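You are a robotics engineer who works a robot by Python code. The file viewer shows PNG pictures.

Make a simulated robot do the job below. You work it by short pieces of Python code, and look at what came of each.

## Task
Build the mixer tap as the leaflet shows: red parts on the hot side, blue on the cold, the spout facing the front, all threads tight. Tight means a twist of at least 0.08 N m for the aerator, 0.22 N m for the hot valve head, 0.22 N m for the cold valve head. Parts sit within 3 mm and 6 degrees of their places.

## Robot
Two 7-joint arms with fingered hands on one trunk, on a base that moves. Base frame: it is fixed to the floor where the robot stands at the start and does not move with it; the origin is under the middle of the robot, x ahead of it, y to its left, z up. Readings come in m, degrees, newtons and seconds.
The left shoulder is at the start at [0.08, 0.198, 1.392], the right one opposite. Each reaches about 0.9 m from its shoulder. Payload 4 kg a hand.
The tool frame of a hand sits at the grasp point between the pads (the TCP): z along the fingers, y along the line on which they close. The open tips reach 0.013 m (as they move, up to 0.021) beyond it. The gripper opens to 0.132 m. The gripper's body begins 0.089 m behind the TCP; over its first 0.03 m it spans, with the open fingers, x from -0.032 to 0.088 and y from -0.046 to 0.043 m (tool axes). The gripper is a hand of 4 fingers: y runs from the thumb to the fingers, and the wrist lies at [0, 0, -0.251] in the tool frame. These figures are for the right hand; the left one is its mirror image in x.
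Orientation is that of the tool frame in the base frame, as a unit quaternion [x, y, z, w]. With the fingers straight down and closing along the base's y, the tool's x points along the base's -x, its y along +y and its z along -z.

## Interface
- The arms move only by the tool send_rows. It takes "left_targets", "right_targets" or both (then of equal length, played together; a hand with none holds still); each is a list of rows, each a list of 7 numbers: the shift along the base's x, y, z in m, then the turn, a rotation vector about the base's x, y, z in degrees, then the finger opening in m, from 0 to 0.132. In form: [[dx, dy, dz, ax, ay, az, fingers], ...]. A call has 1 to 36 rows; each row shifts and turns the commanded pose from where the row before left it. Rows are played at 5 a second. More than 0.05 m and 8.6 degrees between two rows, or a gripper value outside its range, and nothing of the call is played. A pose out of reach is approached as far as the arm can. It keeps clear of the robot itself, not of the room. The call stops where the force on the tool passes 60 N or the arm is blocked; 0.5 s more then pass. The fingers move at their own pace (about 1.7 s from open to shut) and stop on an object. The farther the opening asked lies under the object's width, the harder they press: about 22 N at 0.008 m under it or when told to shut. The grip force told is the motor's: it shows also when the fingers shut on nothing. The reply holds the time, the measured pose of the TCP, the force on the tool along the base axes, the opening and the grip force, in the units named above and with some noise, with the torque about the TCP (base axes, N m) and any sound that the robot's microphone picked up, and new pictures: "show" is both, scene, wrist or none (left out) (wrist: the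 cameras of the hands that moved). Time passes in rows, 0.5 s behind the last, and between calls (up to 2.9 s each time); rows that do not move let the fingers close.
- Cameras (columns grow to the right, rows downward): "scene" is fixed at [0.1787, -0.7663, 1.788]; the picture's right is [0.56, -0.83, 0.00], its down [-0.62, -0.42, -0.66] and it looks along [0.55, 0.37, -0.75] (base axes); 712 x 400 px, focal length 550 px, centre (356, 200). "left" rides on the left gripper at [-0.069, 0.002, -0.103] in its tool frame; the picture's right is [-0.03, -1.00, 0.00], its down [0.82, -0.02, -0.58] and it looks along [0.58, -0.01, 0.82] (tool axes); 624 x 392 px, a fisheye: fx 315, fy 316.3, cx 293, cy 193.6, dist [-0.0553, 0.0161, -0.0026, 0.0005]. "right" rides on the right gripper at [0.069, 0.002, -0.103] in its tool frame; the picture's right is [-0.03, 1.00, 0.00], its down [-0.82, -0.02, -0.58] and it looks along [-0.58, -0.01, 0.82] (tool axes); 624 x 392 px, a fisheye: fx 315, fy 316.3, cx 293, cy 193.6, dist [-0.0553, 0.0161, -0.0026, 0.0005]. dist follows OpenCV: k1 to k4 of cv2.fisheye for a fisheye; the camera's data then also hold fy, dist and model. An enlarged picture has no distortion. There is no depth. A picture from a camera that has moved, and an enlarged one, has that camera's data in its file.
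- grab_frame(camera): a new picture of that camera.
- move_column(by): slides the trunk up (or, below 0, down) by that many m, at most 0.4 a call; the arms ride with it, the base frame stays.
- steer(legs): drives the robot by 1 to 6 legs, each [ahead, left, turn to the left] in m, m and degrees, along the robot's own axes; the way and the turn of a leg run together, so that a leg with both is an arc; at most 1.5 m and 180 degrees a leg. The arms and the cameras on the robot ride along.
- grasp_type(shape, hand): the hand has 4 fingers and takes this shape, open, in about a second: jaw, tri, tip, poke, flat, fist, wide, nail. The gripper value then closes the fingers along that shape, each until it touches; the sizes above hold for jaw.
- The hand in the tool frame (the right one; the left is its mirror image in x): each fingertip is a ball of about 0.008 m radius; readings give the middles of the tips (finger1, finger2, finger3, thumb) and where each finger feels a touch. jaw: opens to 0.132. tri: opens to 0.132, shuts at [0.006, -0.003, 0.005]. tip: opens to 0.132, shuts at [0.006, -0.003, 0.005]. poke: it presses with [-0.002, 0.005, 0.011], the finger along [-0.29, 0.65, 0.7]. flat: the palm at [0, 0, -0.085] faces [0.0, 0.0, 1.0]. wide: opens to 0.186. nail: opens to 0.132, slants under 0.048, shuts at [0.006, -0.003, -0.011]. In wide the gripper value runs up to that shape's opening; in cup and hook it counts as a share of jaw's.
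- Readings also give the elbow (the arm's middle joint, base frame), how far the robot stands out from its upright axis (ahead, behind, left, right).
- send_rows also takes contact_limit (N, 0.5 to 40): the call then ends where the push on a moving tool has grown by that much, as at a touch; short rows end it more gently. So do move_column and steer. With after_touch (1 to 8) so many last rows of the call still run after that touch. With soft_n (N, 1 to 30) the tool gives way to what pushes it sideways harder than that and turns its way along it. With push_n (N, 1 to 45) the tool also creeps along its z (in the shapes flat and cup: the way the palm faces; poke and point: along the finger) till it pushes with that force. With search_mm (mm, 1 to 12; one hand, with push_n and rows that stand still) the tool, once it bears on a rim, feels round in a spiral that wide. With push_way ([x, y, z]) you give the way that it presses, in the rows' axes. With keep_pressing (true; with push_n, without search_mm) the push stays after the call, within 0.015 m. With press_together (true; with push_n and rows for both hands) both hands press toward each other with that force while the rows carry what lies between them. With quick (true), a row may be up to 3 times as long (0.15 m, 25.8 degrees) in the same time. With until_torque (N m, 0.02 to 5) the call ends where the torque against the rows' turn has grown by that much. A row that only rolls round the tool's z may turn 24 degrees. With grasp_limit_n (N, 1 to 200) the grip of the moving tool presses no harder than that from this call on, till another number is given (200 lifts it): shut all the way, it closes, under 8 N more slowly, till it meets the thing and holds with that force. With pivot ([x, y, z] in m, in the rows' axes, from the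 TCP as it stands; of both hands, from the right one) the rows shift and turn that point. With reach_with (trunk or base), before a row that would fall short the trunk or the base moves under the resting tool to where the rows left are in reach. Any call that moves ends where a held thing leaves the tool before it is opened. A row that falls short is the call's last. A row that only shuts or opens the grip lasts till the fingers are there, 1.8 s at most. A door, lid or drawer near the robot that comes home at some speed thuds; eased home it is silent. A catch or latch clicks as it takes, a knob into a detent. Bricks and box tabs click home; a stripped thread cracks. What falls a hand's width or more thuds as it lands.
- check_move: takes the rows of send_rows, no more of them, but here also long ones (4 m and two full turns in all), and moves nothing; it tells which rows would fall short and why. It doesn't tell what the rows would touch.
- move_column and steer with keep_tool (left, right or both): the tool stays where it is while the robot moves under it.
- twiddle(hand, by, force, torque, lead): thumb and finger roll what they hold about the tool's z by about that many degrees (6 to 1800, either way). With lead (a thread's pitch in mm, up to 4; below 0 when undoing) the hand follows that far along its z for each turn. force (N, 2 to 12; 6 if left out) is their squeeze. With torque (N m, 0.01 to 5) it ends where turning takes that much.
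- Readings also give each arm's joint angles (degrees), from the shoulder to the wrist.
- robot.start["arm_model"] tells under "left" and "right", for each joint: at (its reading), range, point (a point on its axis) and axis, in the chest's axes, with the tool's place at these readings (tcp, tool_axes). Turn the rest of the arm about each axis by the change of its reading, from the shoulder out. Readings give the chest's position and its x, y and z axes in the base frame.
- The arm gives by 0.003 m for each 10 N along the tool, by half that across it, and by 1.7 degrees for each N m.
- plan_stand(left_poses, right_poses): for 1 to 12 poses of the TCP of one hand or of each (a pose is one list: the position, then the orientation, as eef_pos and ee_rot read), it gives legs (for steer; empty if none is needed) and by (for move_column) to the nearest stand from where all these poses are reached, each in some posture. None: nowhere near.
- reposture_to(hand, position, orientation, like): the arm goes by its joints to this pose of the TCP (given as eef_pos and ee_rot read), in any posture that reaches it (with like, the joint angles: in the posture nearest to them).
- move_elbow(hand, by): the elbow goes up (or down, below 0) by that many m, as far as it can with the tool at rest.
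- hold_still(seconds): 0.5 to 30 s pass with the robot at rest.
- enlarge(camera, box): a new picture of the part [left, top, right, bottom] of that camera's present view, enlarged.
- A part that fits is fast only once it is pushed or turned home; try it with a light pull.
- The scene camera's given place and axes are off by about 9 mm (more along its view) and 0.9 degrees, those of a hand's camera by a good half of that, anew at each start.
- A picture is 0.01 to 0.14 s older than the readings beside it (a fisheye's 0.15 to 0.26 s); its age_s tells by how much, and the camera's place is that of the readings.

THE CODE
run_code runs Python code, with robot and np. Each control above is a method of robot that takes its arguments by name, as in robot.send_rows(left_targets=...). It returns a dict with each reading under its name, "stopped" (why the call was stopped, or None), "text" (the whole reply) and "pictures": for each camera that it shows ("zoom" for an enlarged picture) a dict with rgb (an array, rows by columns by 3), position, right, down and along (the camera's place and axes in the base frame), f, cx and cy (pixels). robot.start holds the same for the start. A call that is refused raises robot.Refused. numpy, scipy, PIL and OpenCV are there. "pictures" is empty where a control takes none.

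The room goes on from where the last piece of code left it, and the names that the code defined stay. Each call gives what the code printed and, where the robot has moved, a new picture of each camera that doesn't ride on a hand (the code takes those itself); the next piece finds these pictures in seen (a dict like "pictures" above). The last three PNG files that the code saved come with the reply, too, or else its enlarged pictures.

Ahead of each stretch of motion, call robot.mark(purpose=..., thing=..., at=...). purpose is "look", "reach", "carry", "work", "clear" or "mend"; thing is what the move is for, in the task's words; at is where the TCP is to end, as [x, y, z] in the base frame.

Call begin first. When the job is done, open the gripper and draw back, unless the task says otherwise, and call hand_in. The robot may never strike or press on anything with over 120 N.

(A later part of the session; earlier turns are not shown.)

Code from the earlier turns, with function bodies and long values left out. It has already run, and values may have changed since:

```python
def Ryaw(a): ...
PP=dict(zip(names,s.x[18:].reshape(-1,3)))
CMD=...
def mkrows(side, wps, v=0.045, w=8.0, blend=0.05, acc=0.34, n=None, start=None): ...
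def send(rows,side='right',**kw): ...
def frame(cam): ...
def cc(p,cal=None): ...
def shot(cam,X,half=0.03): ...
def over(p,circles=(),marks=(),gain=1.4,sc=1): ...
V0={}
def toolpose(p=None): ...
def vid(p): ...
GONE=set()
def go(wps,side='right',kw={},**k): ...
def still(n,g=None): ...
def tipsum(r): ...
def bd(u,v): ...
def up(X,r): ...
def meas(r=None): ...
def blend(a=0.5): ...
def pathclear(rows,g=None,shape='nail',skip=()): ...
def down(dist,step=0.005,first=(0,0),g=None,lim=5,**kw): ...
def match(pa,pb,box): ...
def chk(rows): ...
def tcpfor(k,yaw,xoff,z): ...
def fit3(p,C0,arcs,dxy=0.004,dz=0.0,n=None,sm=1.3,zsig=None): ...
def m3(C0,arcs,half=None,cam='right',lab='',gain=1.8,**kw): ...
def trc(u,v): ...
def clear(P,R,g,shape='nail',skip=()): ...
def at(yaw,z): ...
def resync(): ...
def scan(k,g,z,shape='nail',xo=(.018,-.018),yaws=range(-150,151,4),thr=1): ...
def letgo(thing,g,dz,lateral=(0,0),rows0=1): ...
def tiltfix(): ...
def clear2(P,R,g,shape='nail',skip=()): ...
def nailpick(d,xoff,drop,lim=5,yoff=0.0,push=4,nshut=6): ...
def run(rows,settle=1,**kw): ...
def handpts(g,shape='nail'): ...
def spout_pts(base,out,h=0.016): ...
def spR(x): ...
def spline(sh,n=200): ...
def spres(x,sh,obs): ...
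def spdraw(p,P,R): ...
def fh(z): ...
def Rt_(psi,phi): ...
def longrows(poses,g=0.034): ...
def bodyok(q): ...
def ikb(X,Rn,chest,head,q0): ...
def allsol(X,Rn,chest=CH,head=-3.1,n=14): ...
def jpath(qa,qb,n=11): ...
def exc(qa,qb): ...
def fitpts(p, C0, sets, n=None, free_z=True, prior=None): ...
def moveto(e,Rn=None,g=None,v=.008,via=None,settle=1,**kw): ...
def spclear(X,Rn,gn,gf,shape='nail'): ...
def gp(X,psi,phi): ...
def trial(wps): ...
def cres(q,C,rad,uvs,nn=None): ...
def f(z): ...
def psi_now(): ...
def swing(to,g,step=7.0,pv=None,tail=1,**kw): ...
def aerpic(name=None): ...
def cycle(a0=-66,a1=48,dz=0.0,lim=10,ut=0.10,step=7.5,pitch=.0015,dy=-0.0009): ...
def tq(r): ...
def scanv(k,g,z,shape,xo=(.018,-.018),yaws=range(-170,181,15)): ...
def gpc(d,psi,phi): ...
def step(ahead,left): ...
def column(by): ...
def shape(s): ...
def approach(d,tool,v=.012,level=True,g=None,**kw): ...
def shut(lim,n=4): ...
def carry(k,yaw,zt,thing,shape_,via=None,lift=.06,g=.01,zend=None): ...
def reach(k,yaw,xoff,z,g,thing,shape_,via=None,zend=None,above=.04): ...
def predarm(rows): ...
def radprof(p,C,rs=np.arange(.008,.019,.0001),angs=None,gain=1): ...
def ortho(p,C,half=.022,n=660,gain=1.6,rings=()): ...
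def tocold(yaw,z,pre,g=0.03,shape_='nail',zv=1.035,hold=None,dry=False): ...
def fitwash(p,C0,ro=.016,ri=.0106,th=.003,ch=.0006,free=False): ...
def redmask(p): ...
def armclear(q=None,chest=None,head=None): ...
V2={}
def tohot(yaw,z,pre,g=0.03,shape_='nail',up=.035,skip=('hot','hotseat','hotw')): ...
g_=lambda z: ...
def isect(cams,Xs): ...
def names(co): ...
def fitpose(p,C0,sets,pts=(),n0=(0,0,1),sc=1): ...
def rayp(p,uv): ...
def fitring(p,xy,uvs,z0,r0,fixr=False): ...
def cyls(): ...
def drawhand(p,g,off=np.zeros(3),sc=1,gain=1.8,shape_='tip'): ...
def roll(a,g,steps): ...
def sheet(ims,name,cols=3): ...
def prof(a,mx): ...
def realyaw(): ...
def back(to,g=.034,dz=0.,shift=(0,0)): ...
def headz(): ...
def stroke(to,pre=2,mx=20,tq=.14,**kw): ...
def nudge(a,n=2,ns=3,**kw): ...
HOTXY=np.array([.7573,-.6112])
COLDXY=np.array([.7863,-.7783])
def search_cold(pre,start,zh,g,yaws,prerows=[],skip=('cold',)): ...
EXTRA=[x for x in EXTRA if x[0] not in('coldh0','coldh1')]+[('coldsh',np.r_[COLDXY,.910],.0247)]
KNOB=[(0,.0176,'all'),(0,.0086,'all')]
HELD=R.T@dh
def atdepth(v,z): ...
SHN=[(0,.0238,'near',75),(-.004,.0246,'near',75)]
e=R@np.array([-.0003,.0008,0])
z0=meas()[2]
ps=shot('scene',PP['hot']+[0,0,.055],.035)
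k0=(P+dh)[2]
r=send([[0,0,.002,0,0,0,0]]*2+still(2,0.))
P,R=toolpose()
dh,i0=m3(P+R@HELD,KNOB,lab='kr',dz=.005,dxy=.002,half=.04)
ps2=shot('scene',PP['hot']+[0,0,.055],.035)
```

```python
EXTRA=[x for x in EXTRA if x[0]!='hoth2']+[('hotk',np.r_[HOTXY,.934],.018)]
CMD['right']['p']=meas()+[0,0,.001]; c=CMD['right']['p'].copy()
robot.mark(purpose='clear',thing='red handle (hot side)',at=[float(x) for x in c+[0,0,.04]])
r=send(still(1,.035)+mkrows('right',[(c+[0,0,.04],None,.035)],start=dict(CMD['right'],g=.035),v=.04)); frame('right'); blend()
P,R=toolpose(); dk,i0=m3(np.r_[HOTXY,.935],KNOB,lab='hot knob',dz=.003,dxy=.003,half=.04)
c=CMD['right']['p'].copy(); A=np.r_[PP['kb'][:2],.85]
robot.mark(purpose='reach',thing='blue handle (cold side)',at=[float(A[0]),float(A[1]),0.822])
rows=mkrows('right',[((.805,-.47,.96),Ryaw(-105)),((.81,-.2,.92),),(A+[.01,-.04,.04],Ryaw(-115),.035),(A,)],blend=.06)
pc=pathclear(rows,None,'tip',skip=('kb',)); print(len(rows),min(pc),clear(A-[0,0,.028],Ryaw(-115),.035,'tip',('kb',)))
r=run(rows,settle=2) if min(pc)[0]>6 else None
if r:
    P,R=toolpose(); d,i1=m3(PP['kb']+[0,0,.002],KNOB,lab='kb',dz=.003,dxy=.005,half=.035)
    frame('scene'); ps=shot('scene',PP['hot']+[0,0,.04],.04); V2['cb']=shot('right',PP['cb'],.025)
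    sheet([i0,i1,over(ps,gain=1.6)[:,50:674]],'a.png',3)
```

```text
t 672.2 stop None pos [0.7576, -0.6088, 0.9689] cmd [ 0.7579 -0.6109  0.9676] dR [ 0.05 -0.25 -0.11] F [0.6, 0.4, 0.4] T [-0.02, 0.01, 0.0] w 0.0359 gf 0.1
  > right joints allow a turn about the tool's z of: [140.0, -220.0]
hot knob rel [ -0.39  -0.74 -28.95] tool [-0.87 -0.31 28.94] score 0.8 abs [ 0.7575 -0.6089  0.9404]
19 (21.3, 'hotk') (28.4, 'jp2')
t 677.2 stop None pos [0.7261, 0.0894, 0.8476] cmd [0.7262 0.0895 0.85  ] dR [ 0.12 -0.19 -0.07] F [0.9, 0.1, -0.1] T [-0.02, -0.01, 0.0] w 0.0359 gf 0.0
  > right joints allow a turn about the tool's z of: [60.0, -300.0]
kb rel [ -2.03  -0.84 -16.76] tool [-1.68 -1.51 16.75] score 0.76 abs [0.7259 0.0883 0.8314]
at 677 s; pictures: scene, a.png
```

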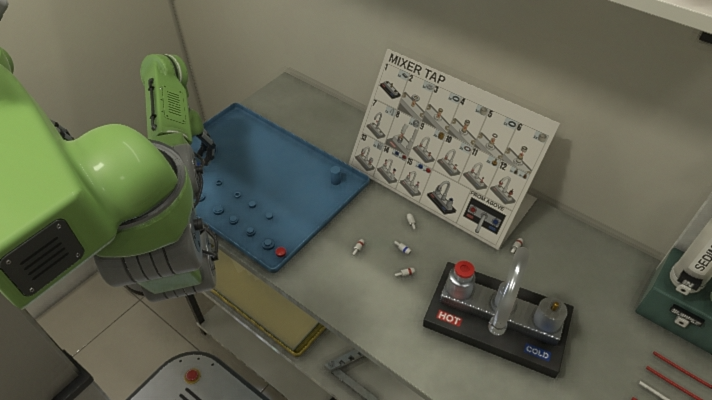

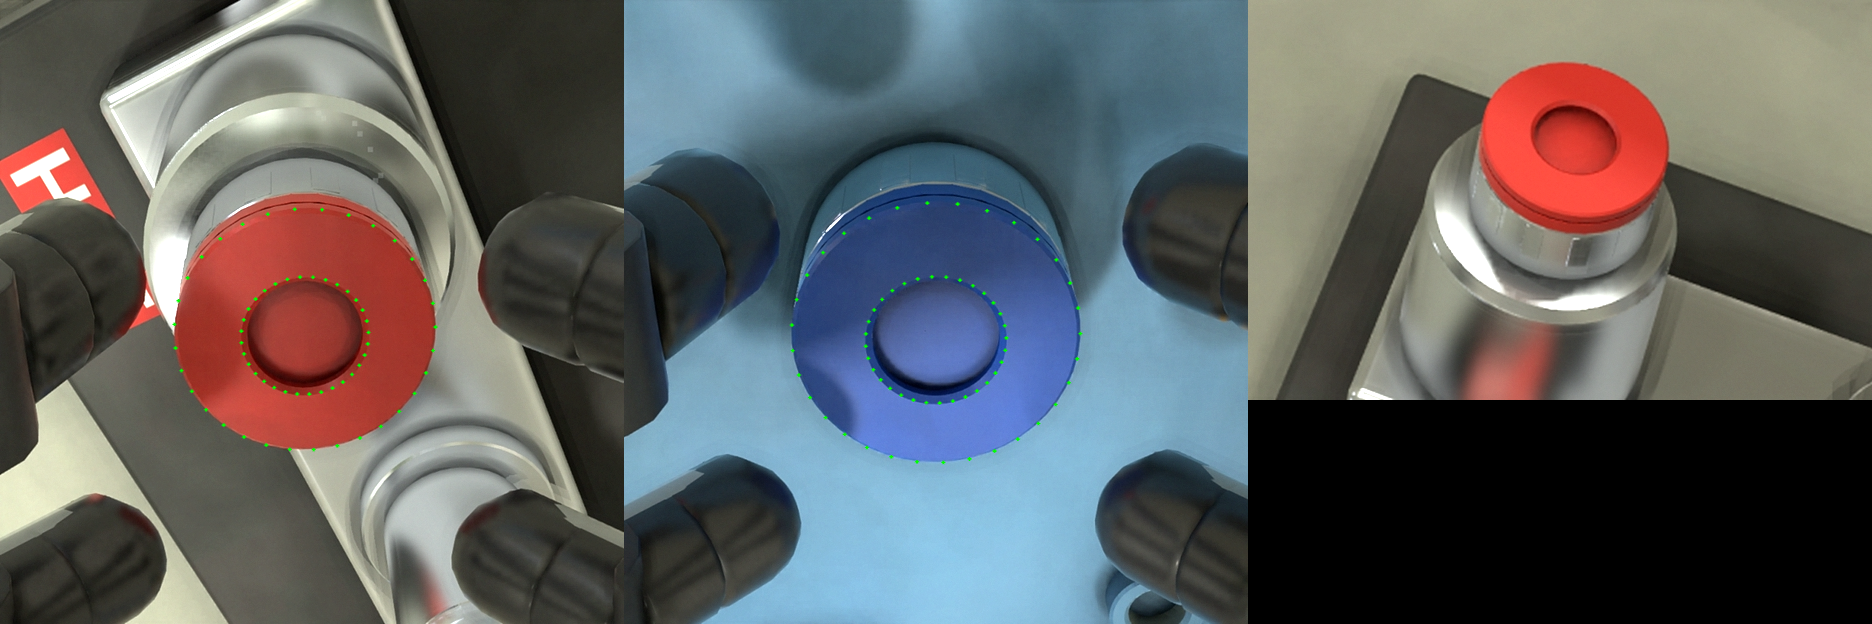

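```python
r=approach(d,[.0003,0,-.008],v=.014,contact_limit=4)
r=send(still(3,0.0),grasp_limit_n=9); frame('right'); tipsum(r)
P,R=toolpose(); dh,i1=m3(P+R@[0,0,-.008],KNOB,lab='kb',dz=.003,dxy=.003,half=.035); HELD=R.T@dh; ZK=float(P[2]-.8288); print(ZK)
if sum(t is not None for t in r['right_touch'])==4 and np.hypot(*HELD[:2])<.003:
    GONE.add('kb'); c=CMD['right']['p'].copy(); Rs_=CMD['right']['R'].copy(); A=np.r_[COLDXY,.985]-Ryaw(-120)@(HELD+[.008,0,0])*[1,1,0]
    robot.mark(purpose='carry',thing='blue handle (cold side)',at=[float(COLDXY[0]),float(COLDXY[1]),.927])
    rows=[[0,0,.005,0,0,0,0],[0,0,.012,0,0,0,0]]+mkrows('right',[(c+[0,0,.07],Rs_),((.825,-.2,.94),),((.85,-.45,1.0),Ryaw(-120)),((.865,-.70,1.03),),((.815,-.778,1.03),),(A+[.002,0,.025],),(A,)],start=dict(p=c+[0,0,.017],R=Rs_,g=0.),blend=.04)
    fine=[list(np.r_[np.array(w[:6])/2,w[6]]) for w in rows for _ in(0,1)]
    pc=pathclear(fine,.018,'tip',skip=('cold',)); print(len(rows),min(pc))
    r=run(rows,settle=3) if min(pc)[0]>6 else None
    if r:
        tipsum(r); P,R=toolpose(); dh,i0=m3(P+R@HELD,KNOB,lab='kb',dz=.002,dxy=.002,half=.035); HK=R.T@atdepth(dh,ZK+(R.T@dh-HELD)[2]*.5); print('knob',HK*1e3)
        dsh,i1=m3(np.r_[COLDXY,.910],SHN+[(0,.0056,'near',90)],lab='shroud',dz=.002,dxy=.004,half=.035)
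        dst,i2=m3(P+dsh+[0,0,.0175],[(0,.0045,'all')],lab='stem',dz=.0005,dxy=.0015,half=.012)
        dst=atdepth(dst,(R.T@dsh)[2]-.0178); print('stem',R.T@dst*1e3,'off',(dst-dsh)*1e3)
        sheet([i0,i1,i2],'a.png',3)
```

```text
t 678.7 stop None pos [0.7238, 0.0877, 0.8238] cmd [0.7245 0.0883 0.8242] dR [ 0.12 -0.19 -0.16] F [0.4, 0.5, 0.8] T [0.02, 0.03, 0.02] w 0.0359 gf 0.0
  > right joints allow a turn about the tool's z of: [60.0, -300.0]
t 680.4 stop None pos [0.7234, 0.0884, 0.8229] cmd [0.7245 0.0883 0.8242] dR [ 0.34 -0.33 -0.16] F [0.0, 0.1, 0.5] T [0.0, -0.04, 0.0] w 0.0139 gf 6.5
  > right joints allow a turn about the tool's z of: [60.0, -300.0]
tips [[0.0181, 0.0155, 0.0049], [-0.0181, 0.0147, 0.0037], [-0.0181, -0.0148, 0.0056], [0.019, -0.0126, 0.0047]] [('right_touch', [[0.0141, 0.0116, 0.005], [-0.0139, 0.0123, 0.0034], [-0.0139, -0.0112, 0.0056], [0.0141, -0.0099, 0.0038]])]
kb rel [-0.22 -0.25  6.51] tool [-0.28 -0.09 -6.51] score 0.78 abs [0.7246 0.0895 0.8303]
-0.004981033916654831
27 (23.6, 'spoutarch')
t 687.4 stop None pos [0.7808, -0.7851, 0.9848] cmd [ 0.7825 -0.785   0.985 ] dR [ 0.11 -0.2  -0.16] F [-1.0, -1.0, -1.1] T [0.02, -0.03, 0.02] w 0.0123 gf 5.9
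  > right joints allow a turn about the tool's z of: [140.0, -210.0]
tips [[0.0178, 0.0142, 0.0059], [-0.0181, 0.0139, 0.0051], [-0.0181, -0.0148, 0.0056], [0.019, -0.0126, 0.0047]] [('right_touch', [[0.0145, 0.0118, 0.0057], [-0.0137, 0.0108, 0.0038], [-0.0136, -0.0103, 0.0052], [0.0136, -0.0099, 0.0041]])]
kb rel [0.73 0.93 8.2 ] tool [ 1.2  0.2 -8.2] score 0.94 abs [ 0.7842 -0.7844  0.9935]
knob [-0.5007  0.1573 -5.8254]
shroud rel [  4.57   7.73 -74.69] tool [ 8.73 -0.21 74.73] score 0.9 abs [ 0.7881 -0.7776  0.9106]
stem rel [  4.12   7.24 -57.86] tool [ 8.14 -0.29 57.89] score 0.9 abs [ 0.7876 -0.7781  0.9274]
stem [ 8.508  -0.2779 56.9361] off [-0.2583 -0.1757 17.787 ]
at 687 s; pictures: scene, a.png
```

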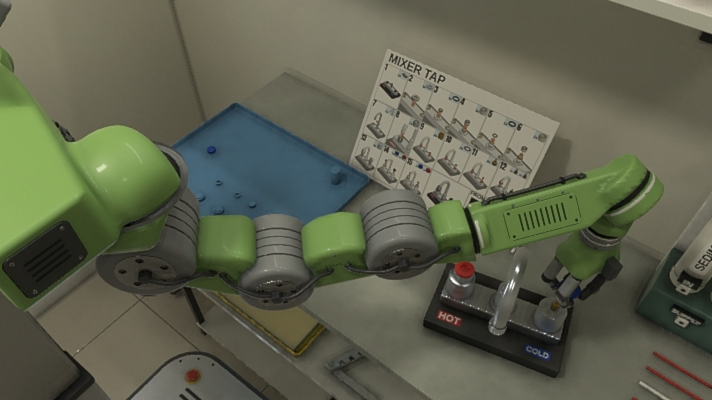

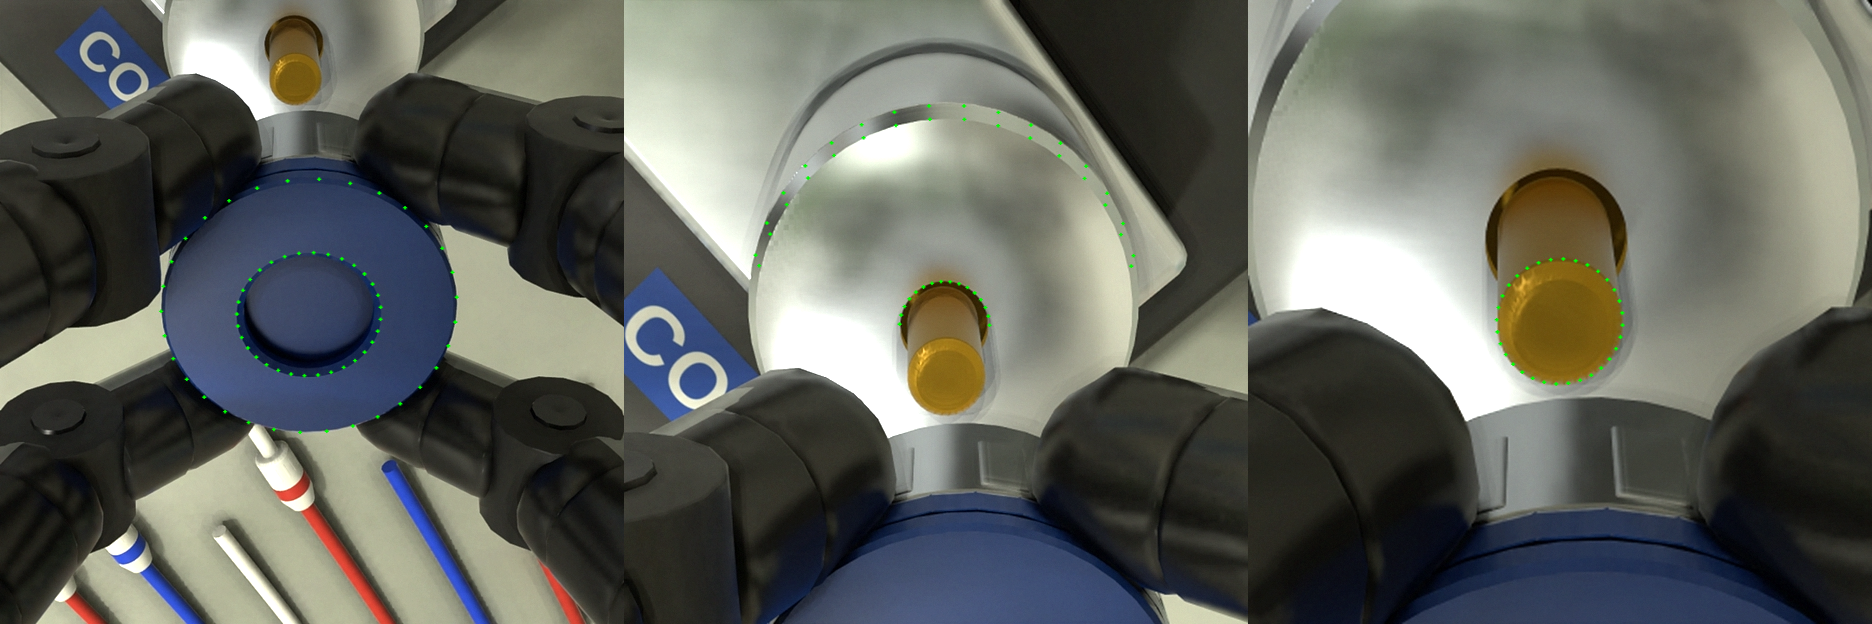

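```python
HK=R.T@atdepth(dh,-.0054); off=(dst-dsh)*[1,1,0]; e=dst-R@HK; e[2]=-.0355; print(HK,e); HELD=R.T@dh; zs=(R.T@dsh)[2]-.0355
r=moveto(e,via=[e[0],e[1],-.018],v=.012,settle=3)
P,R=toolpose(); dh,i0=m3(P+R@HELD,KNOB,lab='kb',dz=.002,dxy=.002,half=.035); HK=R.T@atdepth(dh,-.0054)
dsh,i1=m3(P+R@[-.001,0,zs],[(0,.0238,'near',35),(-.004,.0246,'near',35)],lab='shroud',dz=.0005,dxy=.0025,half=.03)
ne=atdepth(dsh+R@[.0238,0,0],zs)-R@[.0238,0,0]+off; e=ne-R@HK; print('stem',R.T@ne*1e3,'knob',HK*1e3,e*1e3,armclear())
sheet([i0,i1],'a.png',2)
```

```text
[-0.0008  0.0002 -0.0054] [ 0.0046  0.0083 -0.0355]
t 689.1 stop None pos [0.7877, -0.7764, 0.9504] cmd [ 0.7869 -0.7768  0.9495] dR [ 0.11 -0.2  -0.16] F [-0.8, 0.7, -0.7] T [-0.02, 0.04, -0.01] w 0.0123 gf 6.3
  > right joints allow a turn about the tool's z of: [140.0, -210.0]
kb rel [0.72 0.89 8.12] tool [ 1.17  0.2  -8.11] score 0.95 abs [ 0.789  -0.7755  0.9585]
shroud rel [  0.03   0.11 -33.69] tool [-0.02 -0.13 33.69] score 0.78 abs [ 0.7883 -0.7763  0.9166]
stem [-2.133  -0.3378 39.2257] knob [-0.7725  0.1579 -5.4002] [ -0.9079  -0.8543 -44.6313] 62
at 689 s; pictures: scene, a.png
```

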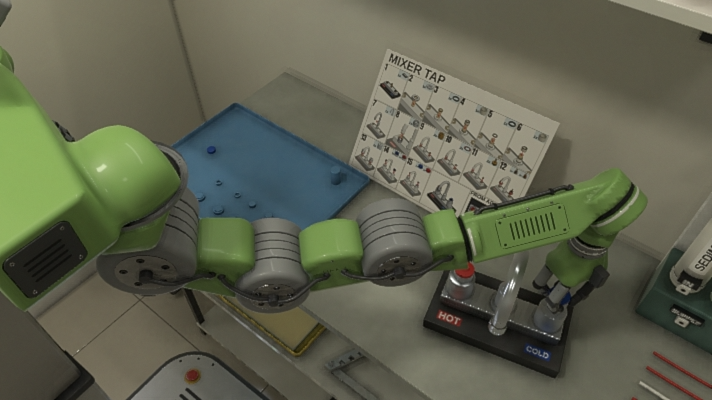

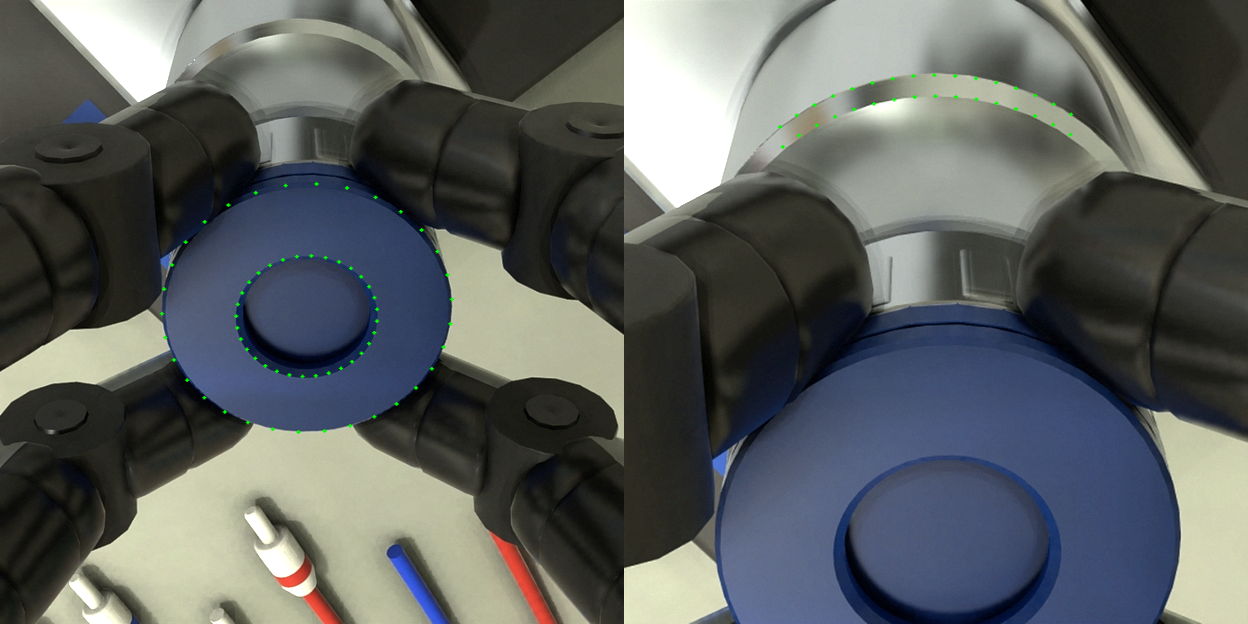

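```python
z0=meas()[2]
r=down(0.016,step=.003,first=(-.0011,-.0013),lim=4,soft_n=1.5,grasp_limit_n=14); tipsum(r); trav=z0-meas()[2]; print('travel',trav)
P,R=toolpose(); dh,i0=m3(P+R@HELD,KNOB,lab='kb',dz=.003,dxy=.002,half=.04); k0=(P+dh)[2]
if trav>.0065 and k0<.9535:
    robot.mark(purpose='work',thing='blue handle (cold side)',at=[float(x) for x in meas()-[0,0,.015]])
    CMD['right']['p']=meas(); z0=meas()[2]
    r=send(still(1,0.)+[[0,0,-.002,0,0,0,0]]*10,contact_limit=14,grasp_limit_n=22); frame('right'); tipsum(r); print('travel',z0-meas()[2],armclear())
    CMD['right']['p'][2]=meas()[2]
    P,R=toolpose(); dh,i0=m3(P+R@HELD,KNOB,lab='kb',dz=.004,dxy=.002,half=.04); print('knob sank',k0-(P+dh)[2])
frame('scene'); ps=shot('scene',PP['cold']+[0,0,.055],.035)
sheet([i0,over(ps,gain=1.6,sc=1.5)],'a.png',2)
```

```text
t 691.1 stop None pos [0.7859, -0.7787, 0.9326] cmd [ 0.7858 -0.7781  0.9335] dR [ 0.11 -0.2  -0.16] F [0.6, -0.4, -0.7] T [-0.03, 0.01, -0.01] w 0.0127 gf 9.8
  > right joints allow a turn about the tool's z of: [150.0, -210.0]
tips [[0.0178, 0.0142, 0.0059], [-0.0183, 0.0129, 0.0039], [-0.0185, -0.0133, 0.0056], [0.0196, -0.0122, 0.0037]] [('right_touch', [[0.0138, 0.0115, 0.0049], [-0.0136, 0.0103, 0.0041], [-0.0141, -0.0109, 0.0049], [0.0157, -0.0085, 0.0026]])]
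travel 0.017096062047653682
kb rel [0.84 1.08 8.68] tool [ 1.37  0.22 -8.67] score 0.92 abs [ 0.7872 -0.7766  0.9426]
t 693.6 stop stopped in row 10 (right hand): the force on the tool changed by as much as was asked; the commanded pose now lies on the row's line, as far along as the tool got pos [0.7851, -0.7781, 0.9287] cmd [ 0.7861 -0.7782  0.9133] dR [-0.23 -0.53 -0.1 ] F [-0.7, -0.4, 3.6] T [-0.07, -0.09, 0.01] w 0.0117 gf 22.2
  > right joints allow a turn about the tool's z of: [150.0, -210.0]
  > heard: snap
  > stopped in row 10 (right hand): the force on the tool changed by as much as was asked; the commanded pose now lies on the row's line, as far along as the tool got
tips [[0.0178, 0.013, 0.0052], [-0.0182, 0.012, 0.0041], [-0.0182, -0.0133, 0.004], [0.0196, -0.0102, 0.0046]] [('right_touch', [[0.0147, 0.012, 0.0082], [-0.0134, 0.0098, 0.0067], [-0.0145, -0.0103, 0.0082], [0.0158, -0.0063, 0.0036]])]
travel 0.004600086538655068 43
kb rel [0.46 0.97 8.98] tool [ 1.09 -0.   -8.98] score 0.87 abs [ 0.787  -0.7779  0.9376]
knob sank 0.004993905895913864
at 694 s; pictures: scene, a.png
```

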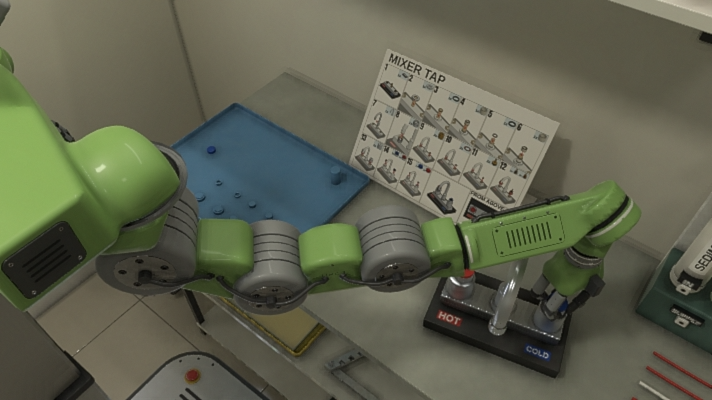

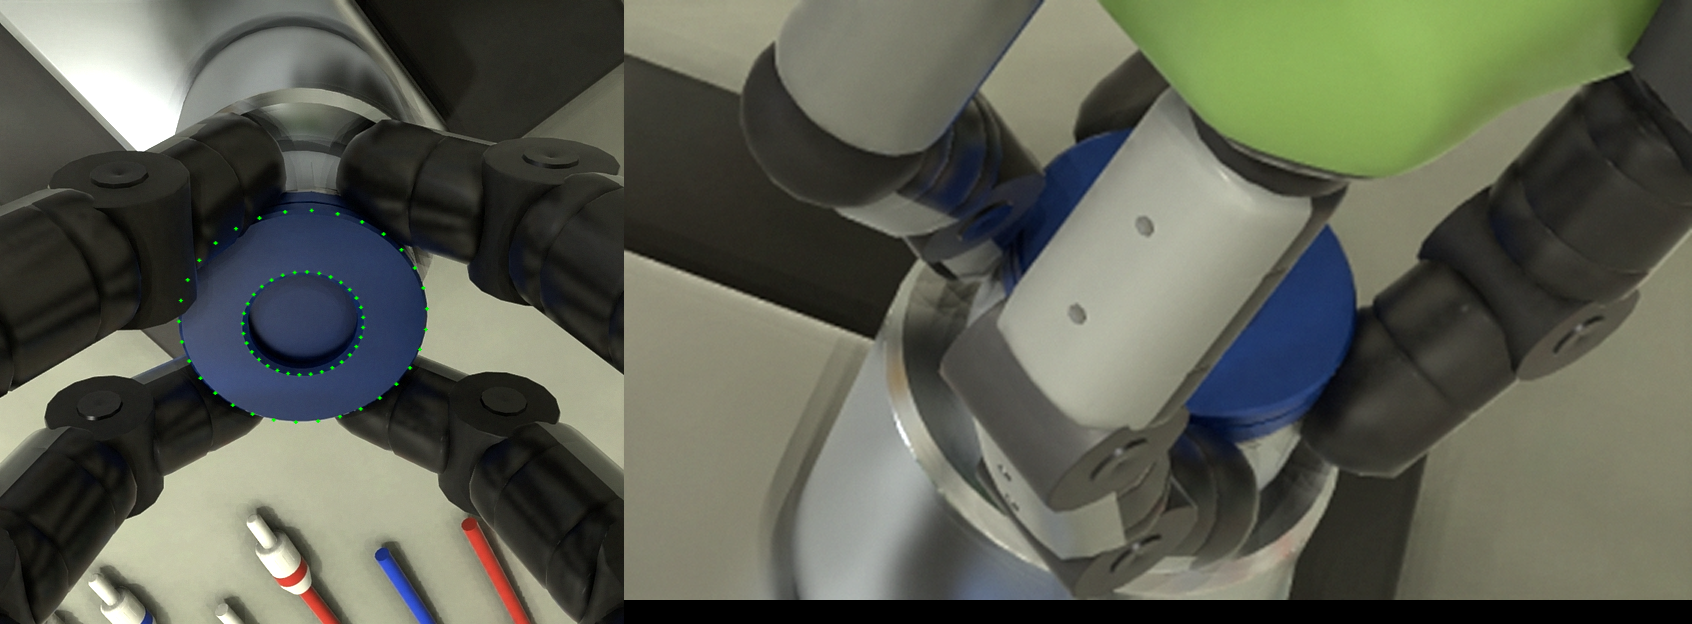

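```python
r=send([[0,0,.0015,0,0,0,0]]*2+still(2,0.)); frame('right'); print([l for l in r['text'].split('\n') if 'right_mean' in l or 'heard' in l])
frame('scene'); ps2=shot('scene',PP['cold']+[0,0,.055],.035); pull=r['right_force'][2]
sheet([over(x,gain=1.6,sc=1.2)[:,150:750] for x in(ps,ps2)]+[over(V2['cb'],gain=1.6)],'a.png',3)
if pull<-1 and abs(meas()[2]-.9287)<.002:
    EXTRA=[x for x in EXTRA if x[0]!='coldh2']+[('coldk',np.r_[COLDXY,.935],.018)]
    CMD['right']['p']=meas()+[0,0,.001]; c=CMD['right']['p'].copy()
    robot.mark(purpose='clear',thing='blue handle (cold side)',at=[float(x) for x in c+[0,0,.04]])
    r=send(still(1,.035)+mkrows('right',[(c+[0,0,.04],None,.035)],start=dict(CMD['right'],g=.035),v=.04)); frame('right'); blend()
    P,R=toolpose(); dk,i0=m3(np.r_[COLDXY,.937],KNOB,lab='cold knob',dz=.003,dxy=.003,half=.04)
    sheet([i0]+[over(V0[k],gain=1.5)[:,:640] for k in(('right','cr'),('scene','cr'))],'b.png',3)
```

```text
t 694.4 stop None pos [0.7852, -0.7782, 0.9288] cmd [ 0.7861 -0.7782  0.9317] dR [ 0.23 -0.4   0.  ] F [-1.2, -3.6, -2.5] T [-0.11, -0.11, 0.08] w 0.0116 gf 21.6
  > right joints allow a turn about the tool's z of: [150.0, -210.0]
['right_mean force: [-1.54, -2.89, -1.67]']
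t 696.6 stop None pos [0.786, -0.7774, 0.9693] cmd [ 0.7853 -0.7776  0.9695] dR [ 0.27 -0.24 -0.1 ] F [0.1, 1.2, 0.2] T [0.01, 0.01, -0.06] w 0.0373 gf 0.1
  > right joints allow a turn about the tool's z of: [140.0, -210.0]
cold knob rel [  0.83  -0.37 -32.12] tool [-0.15  0.8  32.12] score 0.85 abs [ 0.7879 -0.7775  0.9383]
at 697 s; pictures: scene, a.png, b.png
```

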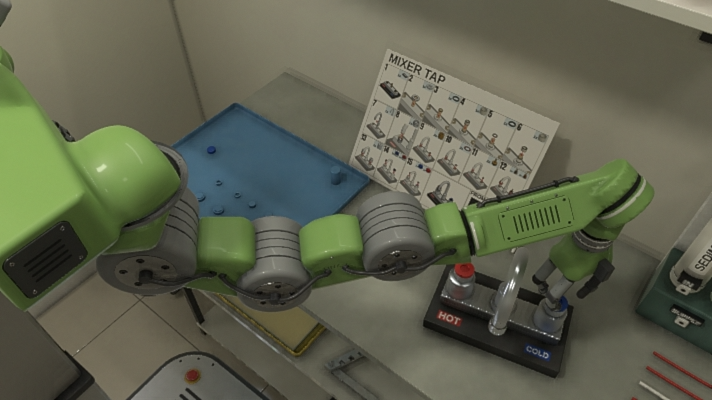

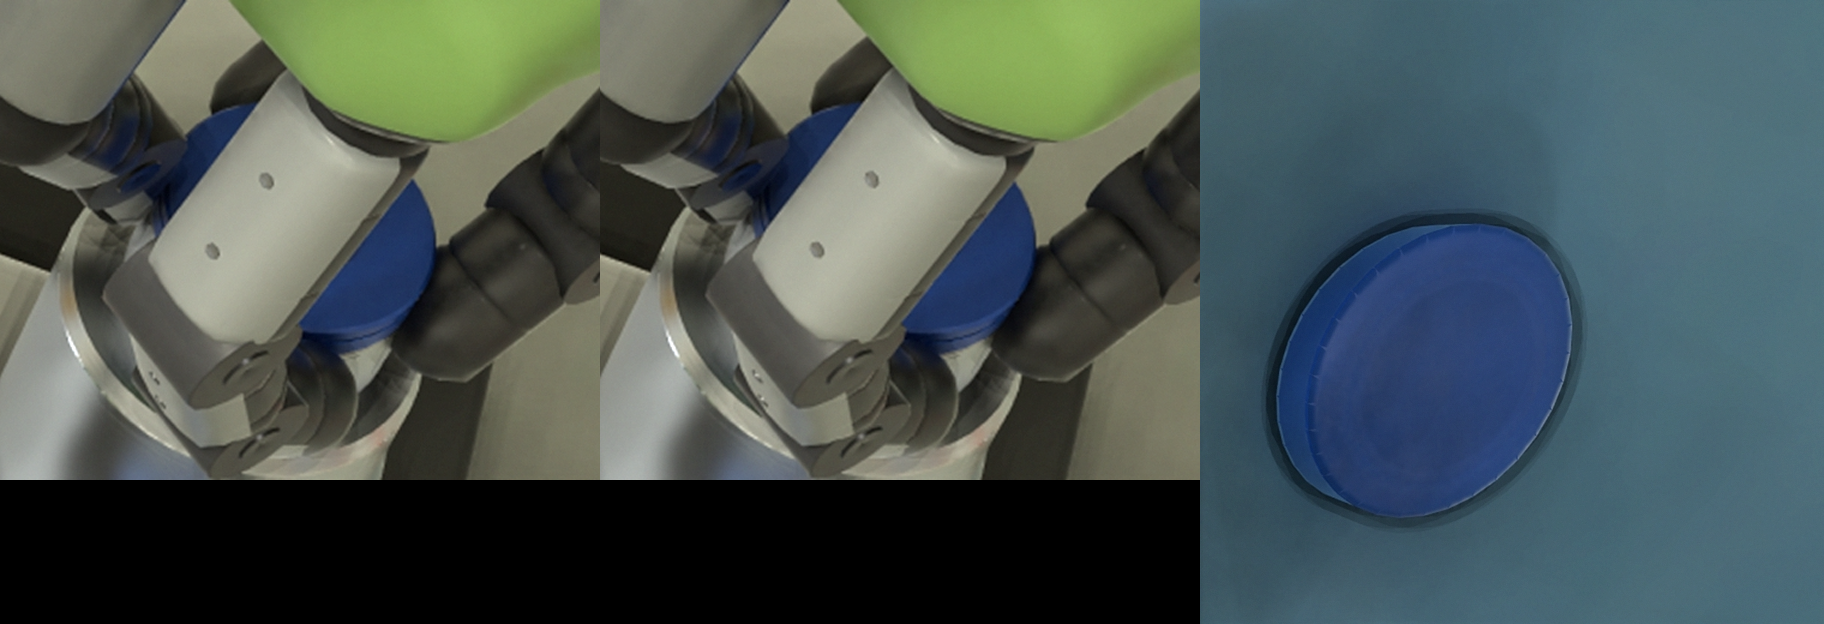

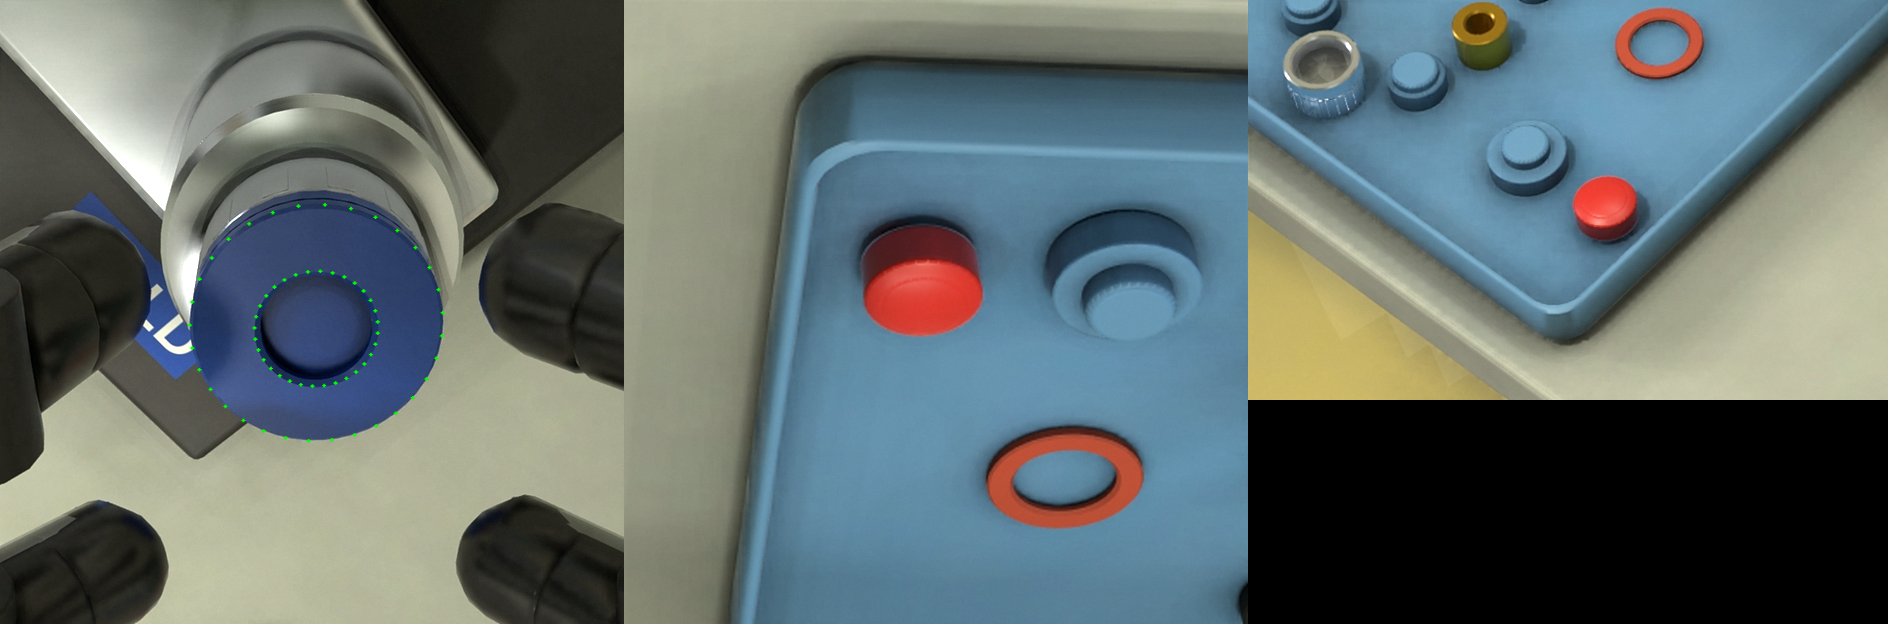

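```python
c=CMD['right']['p'].copy(); A=tcpfor('cb',-120,.018,.838)
robot.mark(purpose='reach',thing='blue cap',at=[float(A[0]),float(A[1]),0.818])
rows=mkrows('right',[(c+[.002,0,.03],Ryaw(-120),.035),((.815,-.775,1.03),),((.865,-.70,1.03),),((.85,-.45,1.0),),((.83,-.2,.93),),(A+[.003,-.04,.04],Ryaw(-120),.033),(A,)],blend=.04)
fine=[list(np.r_[np.array(w[:6])/2,w[6]]) for w in rows for _ in(0,1)]
pc=pathclear(fine,None,'tip',skip=('cb','cold')); print(len(rows),min(pc),clear(A-[0,0,.021],Ryaw(-120),.033,'tip',('cb',)))
r=run(rows,settle=3) if min(pc)[0]>6 else None
if r:
    P,R=toolpose(); p=shot('right',PP['cb'],.022); V2['cb2']=p
    sheet([over(p,circles=[(PP['cb']-[0,0,.002],.011),(PP['cb']-[0,0,.0095],.011)],gain=1.8,sc=1.4),over(p,gain=1.8,sc=1.4)],'a.png',2)
```

```text
24 (16.0, 'spoutarch') (55.5, 'rim')
t 702.9 stop None pos [0.7992, 0.0939, 0.8373] cmd [0.7972 0.0941 0.838 ] dR [ 0.07 -0.35 -0.16] F [0.7, -0.1, -0.2] T [0.01, -0.01, -0.01] w 0.0334 gf 0.0
  > right joints allow a turn about the tool's z of: [60.0, -290.0]
at 703 s; pictures: scene, a.png
```

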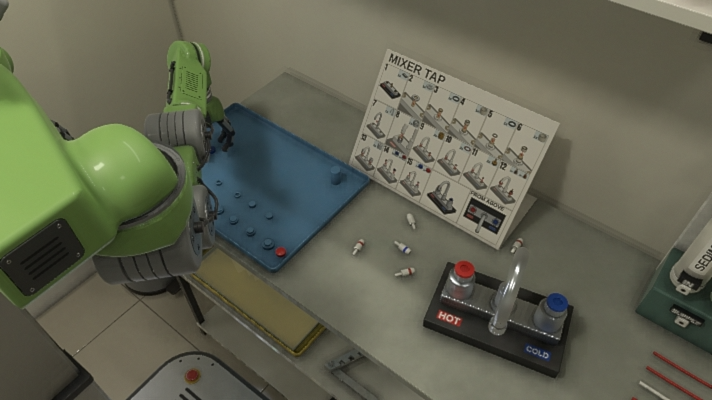

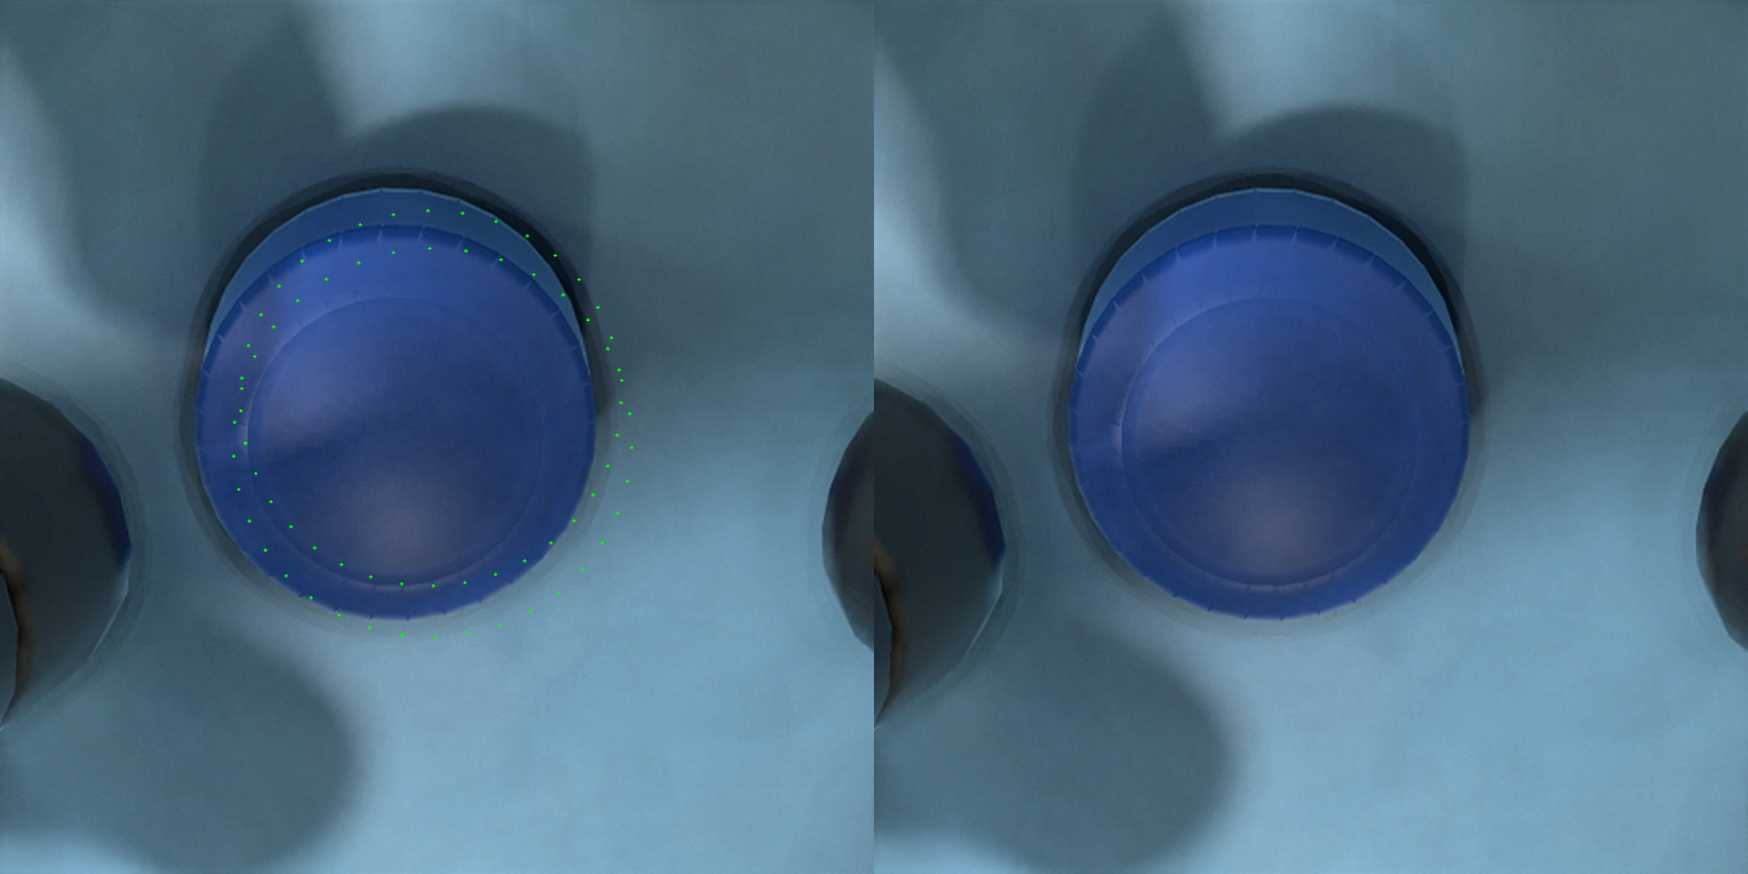

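```python
CAP=[(0,.011,'all'),(-.0073,.011,'near',55)]
d,i1=m3(PP['cb']-[0,0,.002],CAP,lab='cb',dz=.003,dxy=.004,half=.022)
pa=V2['cb']; Ca=fit3(pa,P+d,CAP,dz=.003,dxy=.004); print(Ca[:2]); X=isect([np.array(cc(pa)['position']),np.array(cc(p)['position'])],[Ca[0],P+d]); print(X)
xy=(P+d)[:2]
print('shoulder',fitring(p,xy,np.array([(196,425),(222,332),(300,250),(400,225),(500,256),(572,340),(595,420),(565,530),(490,595),(400,619),(300,592),(225,520)])/1.4,.815,.011))
print('bottom',fitring(p,xy,np.array([(215,320),(260,250),(320,205),(400,189),(470,206),(540,262),(578,330)])/1.4,.808,.011,True))
print('dome',fitring(p,xy,np.array([(246,440),(290,337),(395,296),(500,335),(545,435),(500,545),(398,586),(290,540)])/1.4,.818,.008))
sheet([i1,over(pa,circles=[(Ca[0],.011),(Ca[0]-[0,0,.0073],.011)],gain=1.8)],'a.png',2)
```

```text
cb rel [  5.3   16.71 -20.96] tool [17.01 -3.88 21.03] score 0.87 abs [0.8052 0.112  0.8161]
(array([0.8038, 0.1095, 0.8178]), np.float64(0.8811044619858168))
[0.8049 0.11   0.8145]
shoulder (array([0.8162, 0.0109]), np.float64(2.3))
bottom (array([0.8094, 0.011 ]), np.float64(2.6))
dome (array([0.8183, 0.008 ]), np.float64(1.6))
at 703 s; pictures: a.png
```

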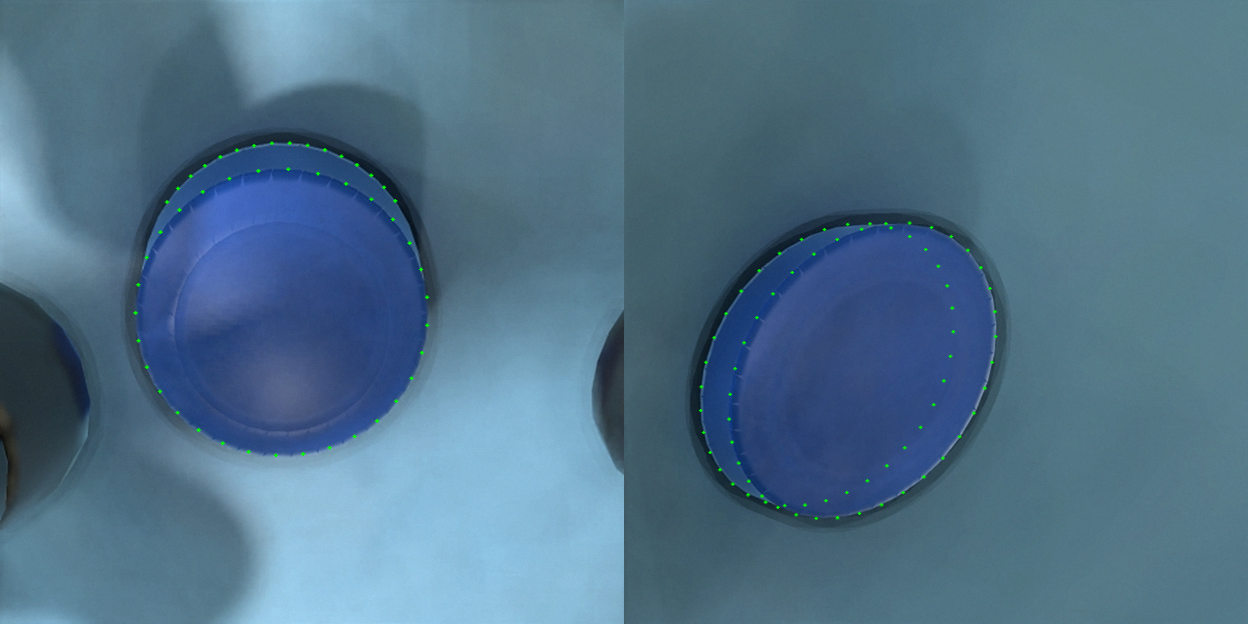

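```python
d=atdepth(d,(R.T@d)[2]+.0008)
r=approach(d,[.018,0,-.0005],v=.008,contact_limit=3); tipsum(r)
P,R=toolpose(); dh,i0=m3(P+R@[.018,0,.002],CAP,lab='cb',dz=.003,dxy=.003,half=.022)
if abs((R.T@dh)[0]-.0185)<.0015 and (R.T@dh)[2]<.003:
    r=shut(5,n=6)
    P,R=toolpose(); dh,i1=m3(P+R@[.018,0,.002],CAP,lab='cb',dz=.003,dxy=.003,half=.022)
    sheet([i0,i1,over(shot('right',P+dh,.022),gain=1.8)],'a.png',3)
else: sheet([i0],'a.png',1)
```

```text
t 704.7 stop stopped in row 4 (right hand): the force on the tool changed by as much as was asked; the commanded pose now lies on the row's line, as far along as the tool got pos [0.7935, 0.0955, 0.8191] cmd [0.7945 0.0952 0.8153] dR [ 0.13 -0.34 -0.1 ] F [-0.2, 0.3, 0.8] T [0.0, 0.03, 0.0] w 0.0334 gf 0.2
  > right joints allow a turn about the tool's z of: [60.0, -290.0]
  > stopped in row 4 (right hand): the force on the tool changed by as much as was asked; the commanded pose now lies on the row's line, as far along as the tool got
tips [[0.018, 0.025, 0.0059], [-0.0176, 0.0248, 0.0056], [-0.0179, -0.0236, 0.0056], [0.0175, -0.0232, 0.005]] []
cb rel [ 9.91 15.97 -1.46] tool [18.79  0.57  1.43] score 0.92 abs [0.8042 0.111  0.8176]
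t 706.8 stop None pos [0.7933, 0.0947, 0.8186] cmd [0.7939 0.0953 0.8191] dR [ 0.06 -0.1  -0.1 ] F [-1.1, -0.6, 0.3] T [0.0, 0.0, -0.01] w 0.0128 gf 4.9
  > right joints allow a turn about the tool's z of: [60.0, -290.0]
tips [[0.0183, 0.018, 0.005], [-0.0182, 0.0058, 0.0063], [-0.0176, -0.0059, 0.0053], [0.0175, -0.018, 0.0055]] [('right_touch', [[0.0193, 0.011, 0.005], None, None, [0.0182, -0.0103, 0.0053]])]
cb rel [ 9.54 16.12 -1.6 ] tool [18.72  0.15  1.63] score 0.88 abs [0.8039 0.1123 0.8176]
at 707 s; pictures: scene, a.png
```

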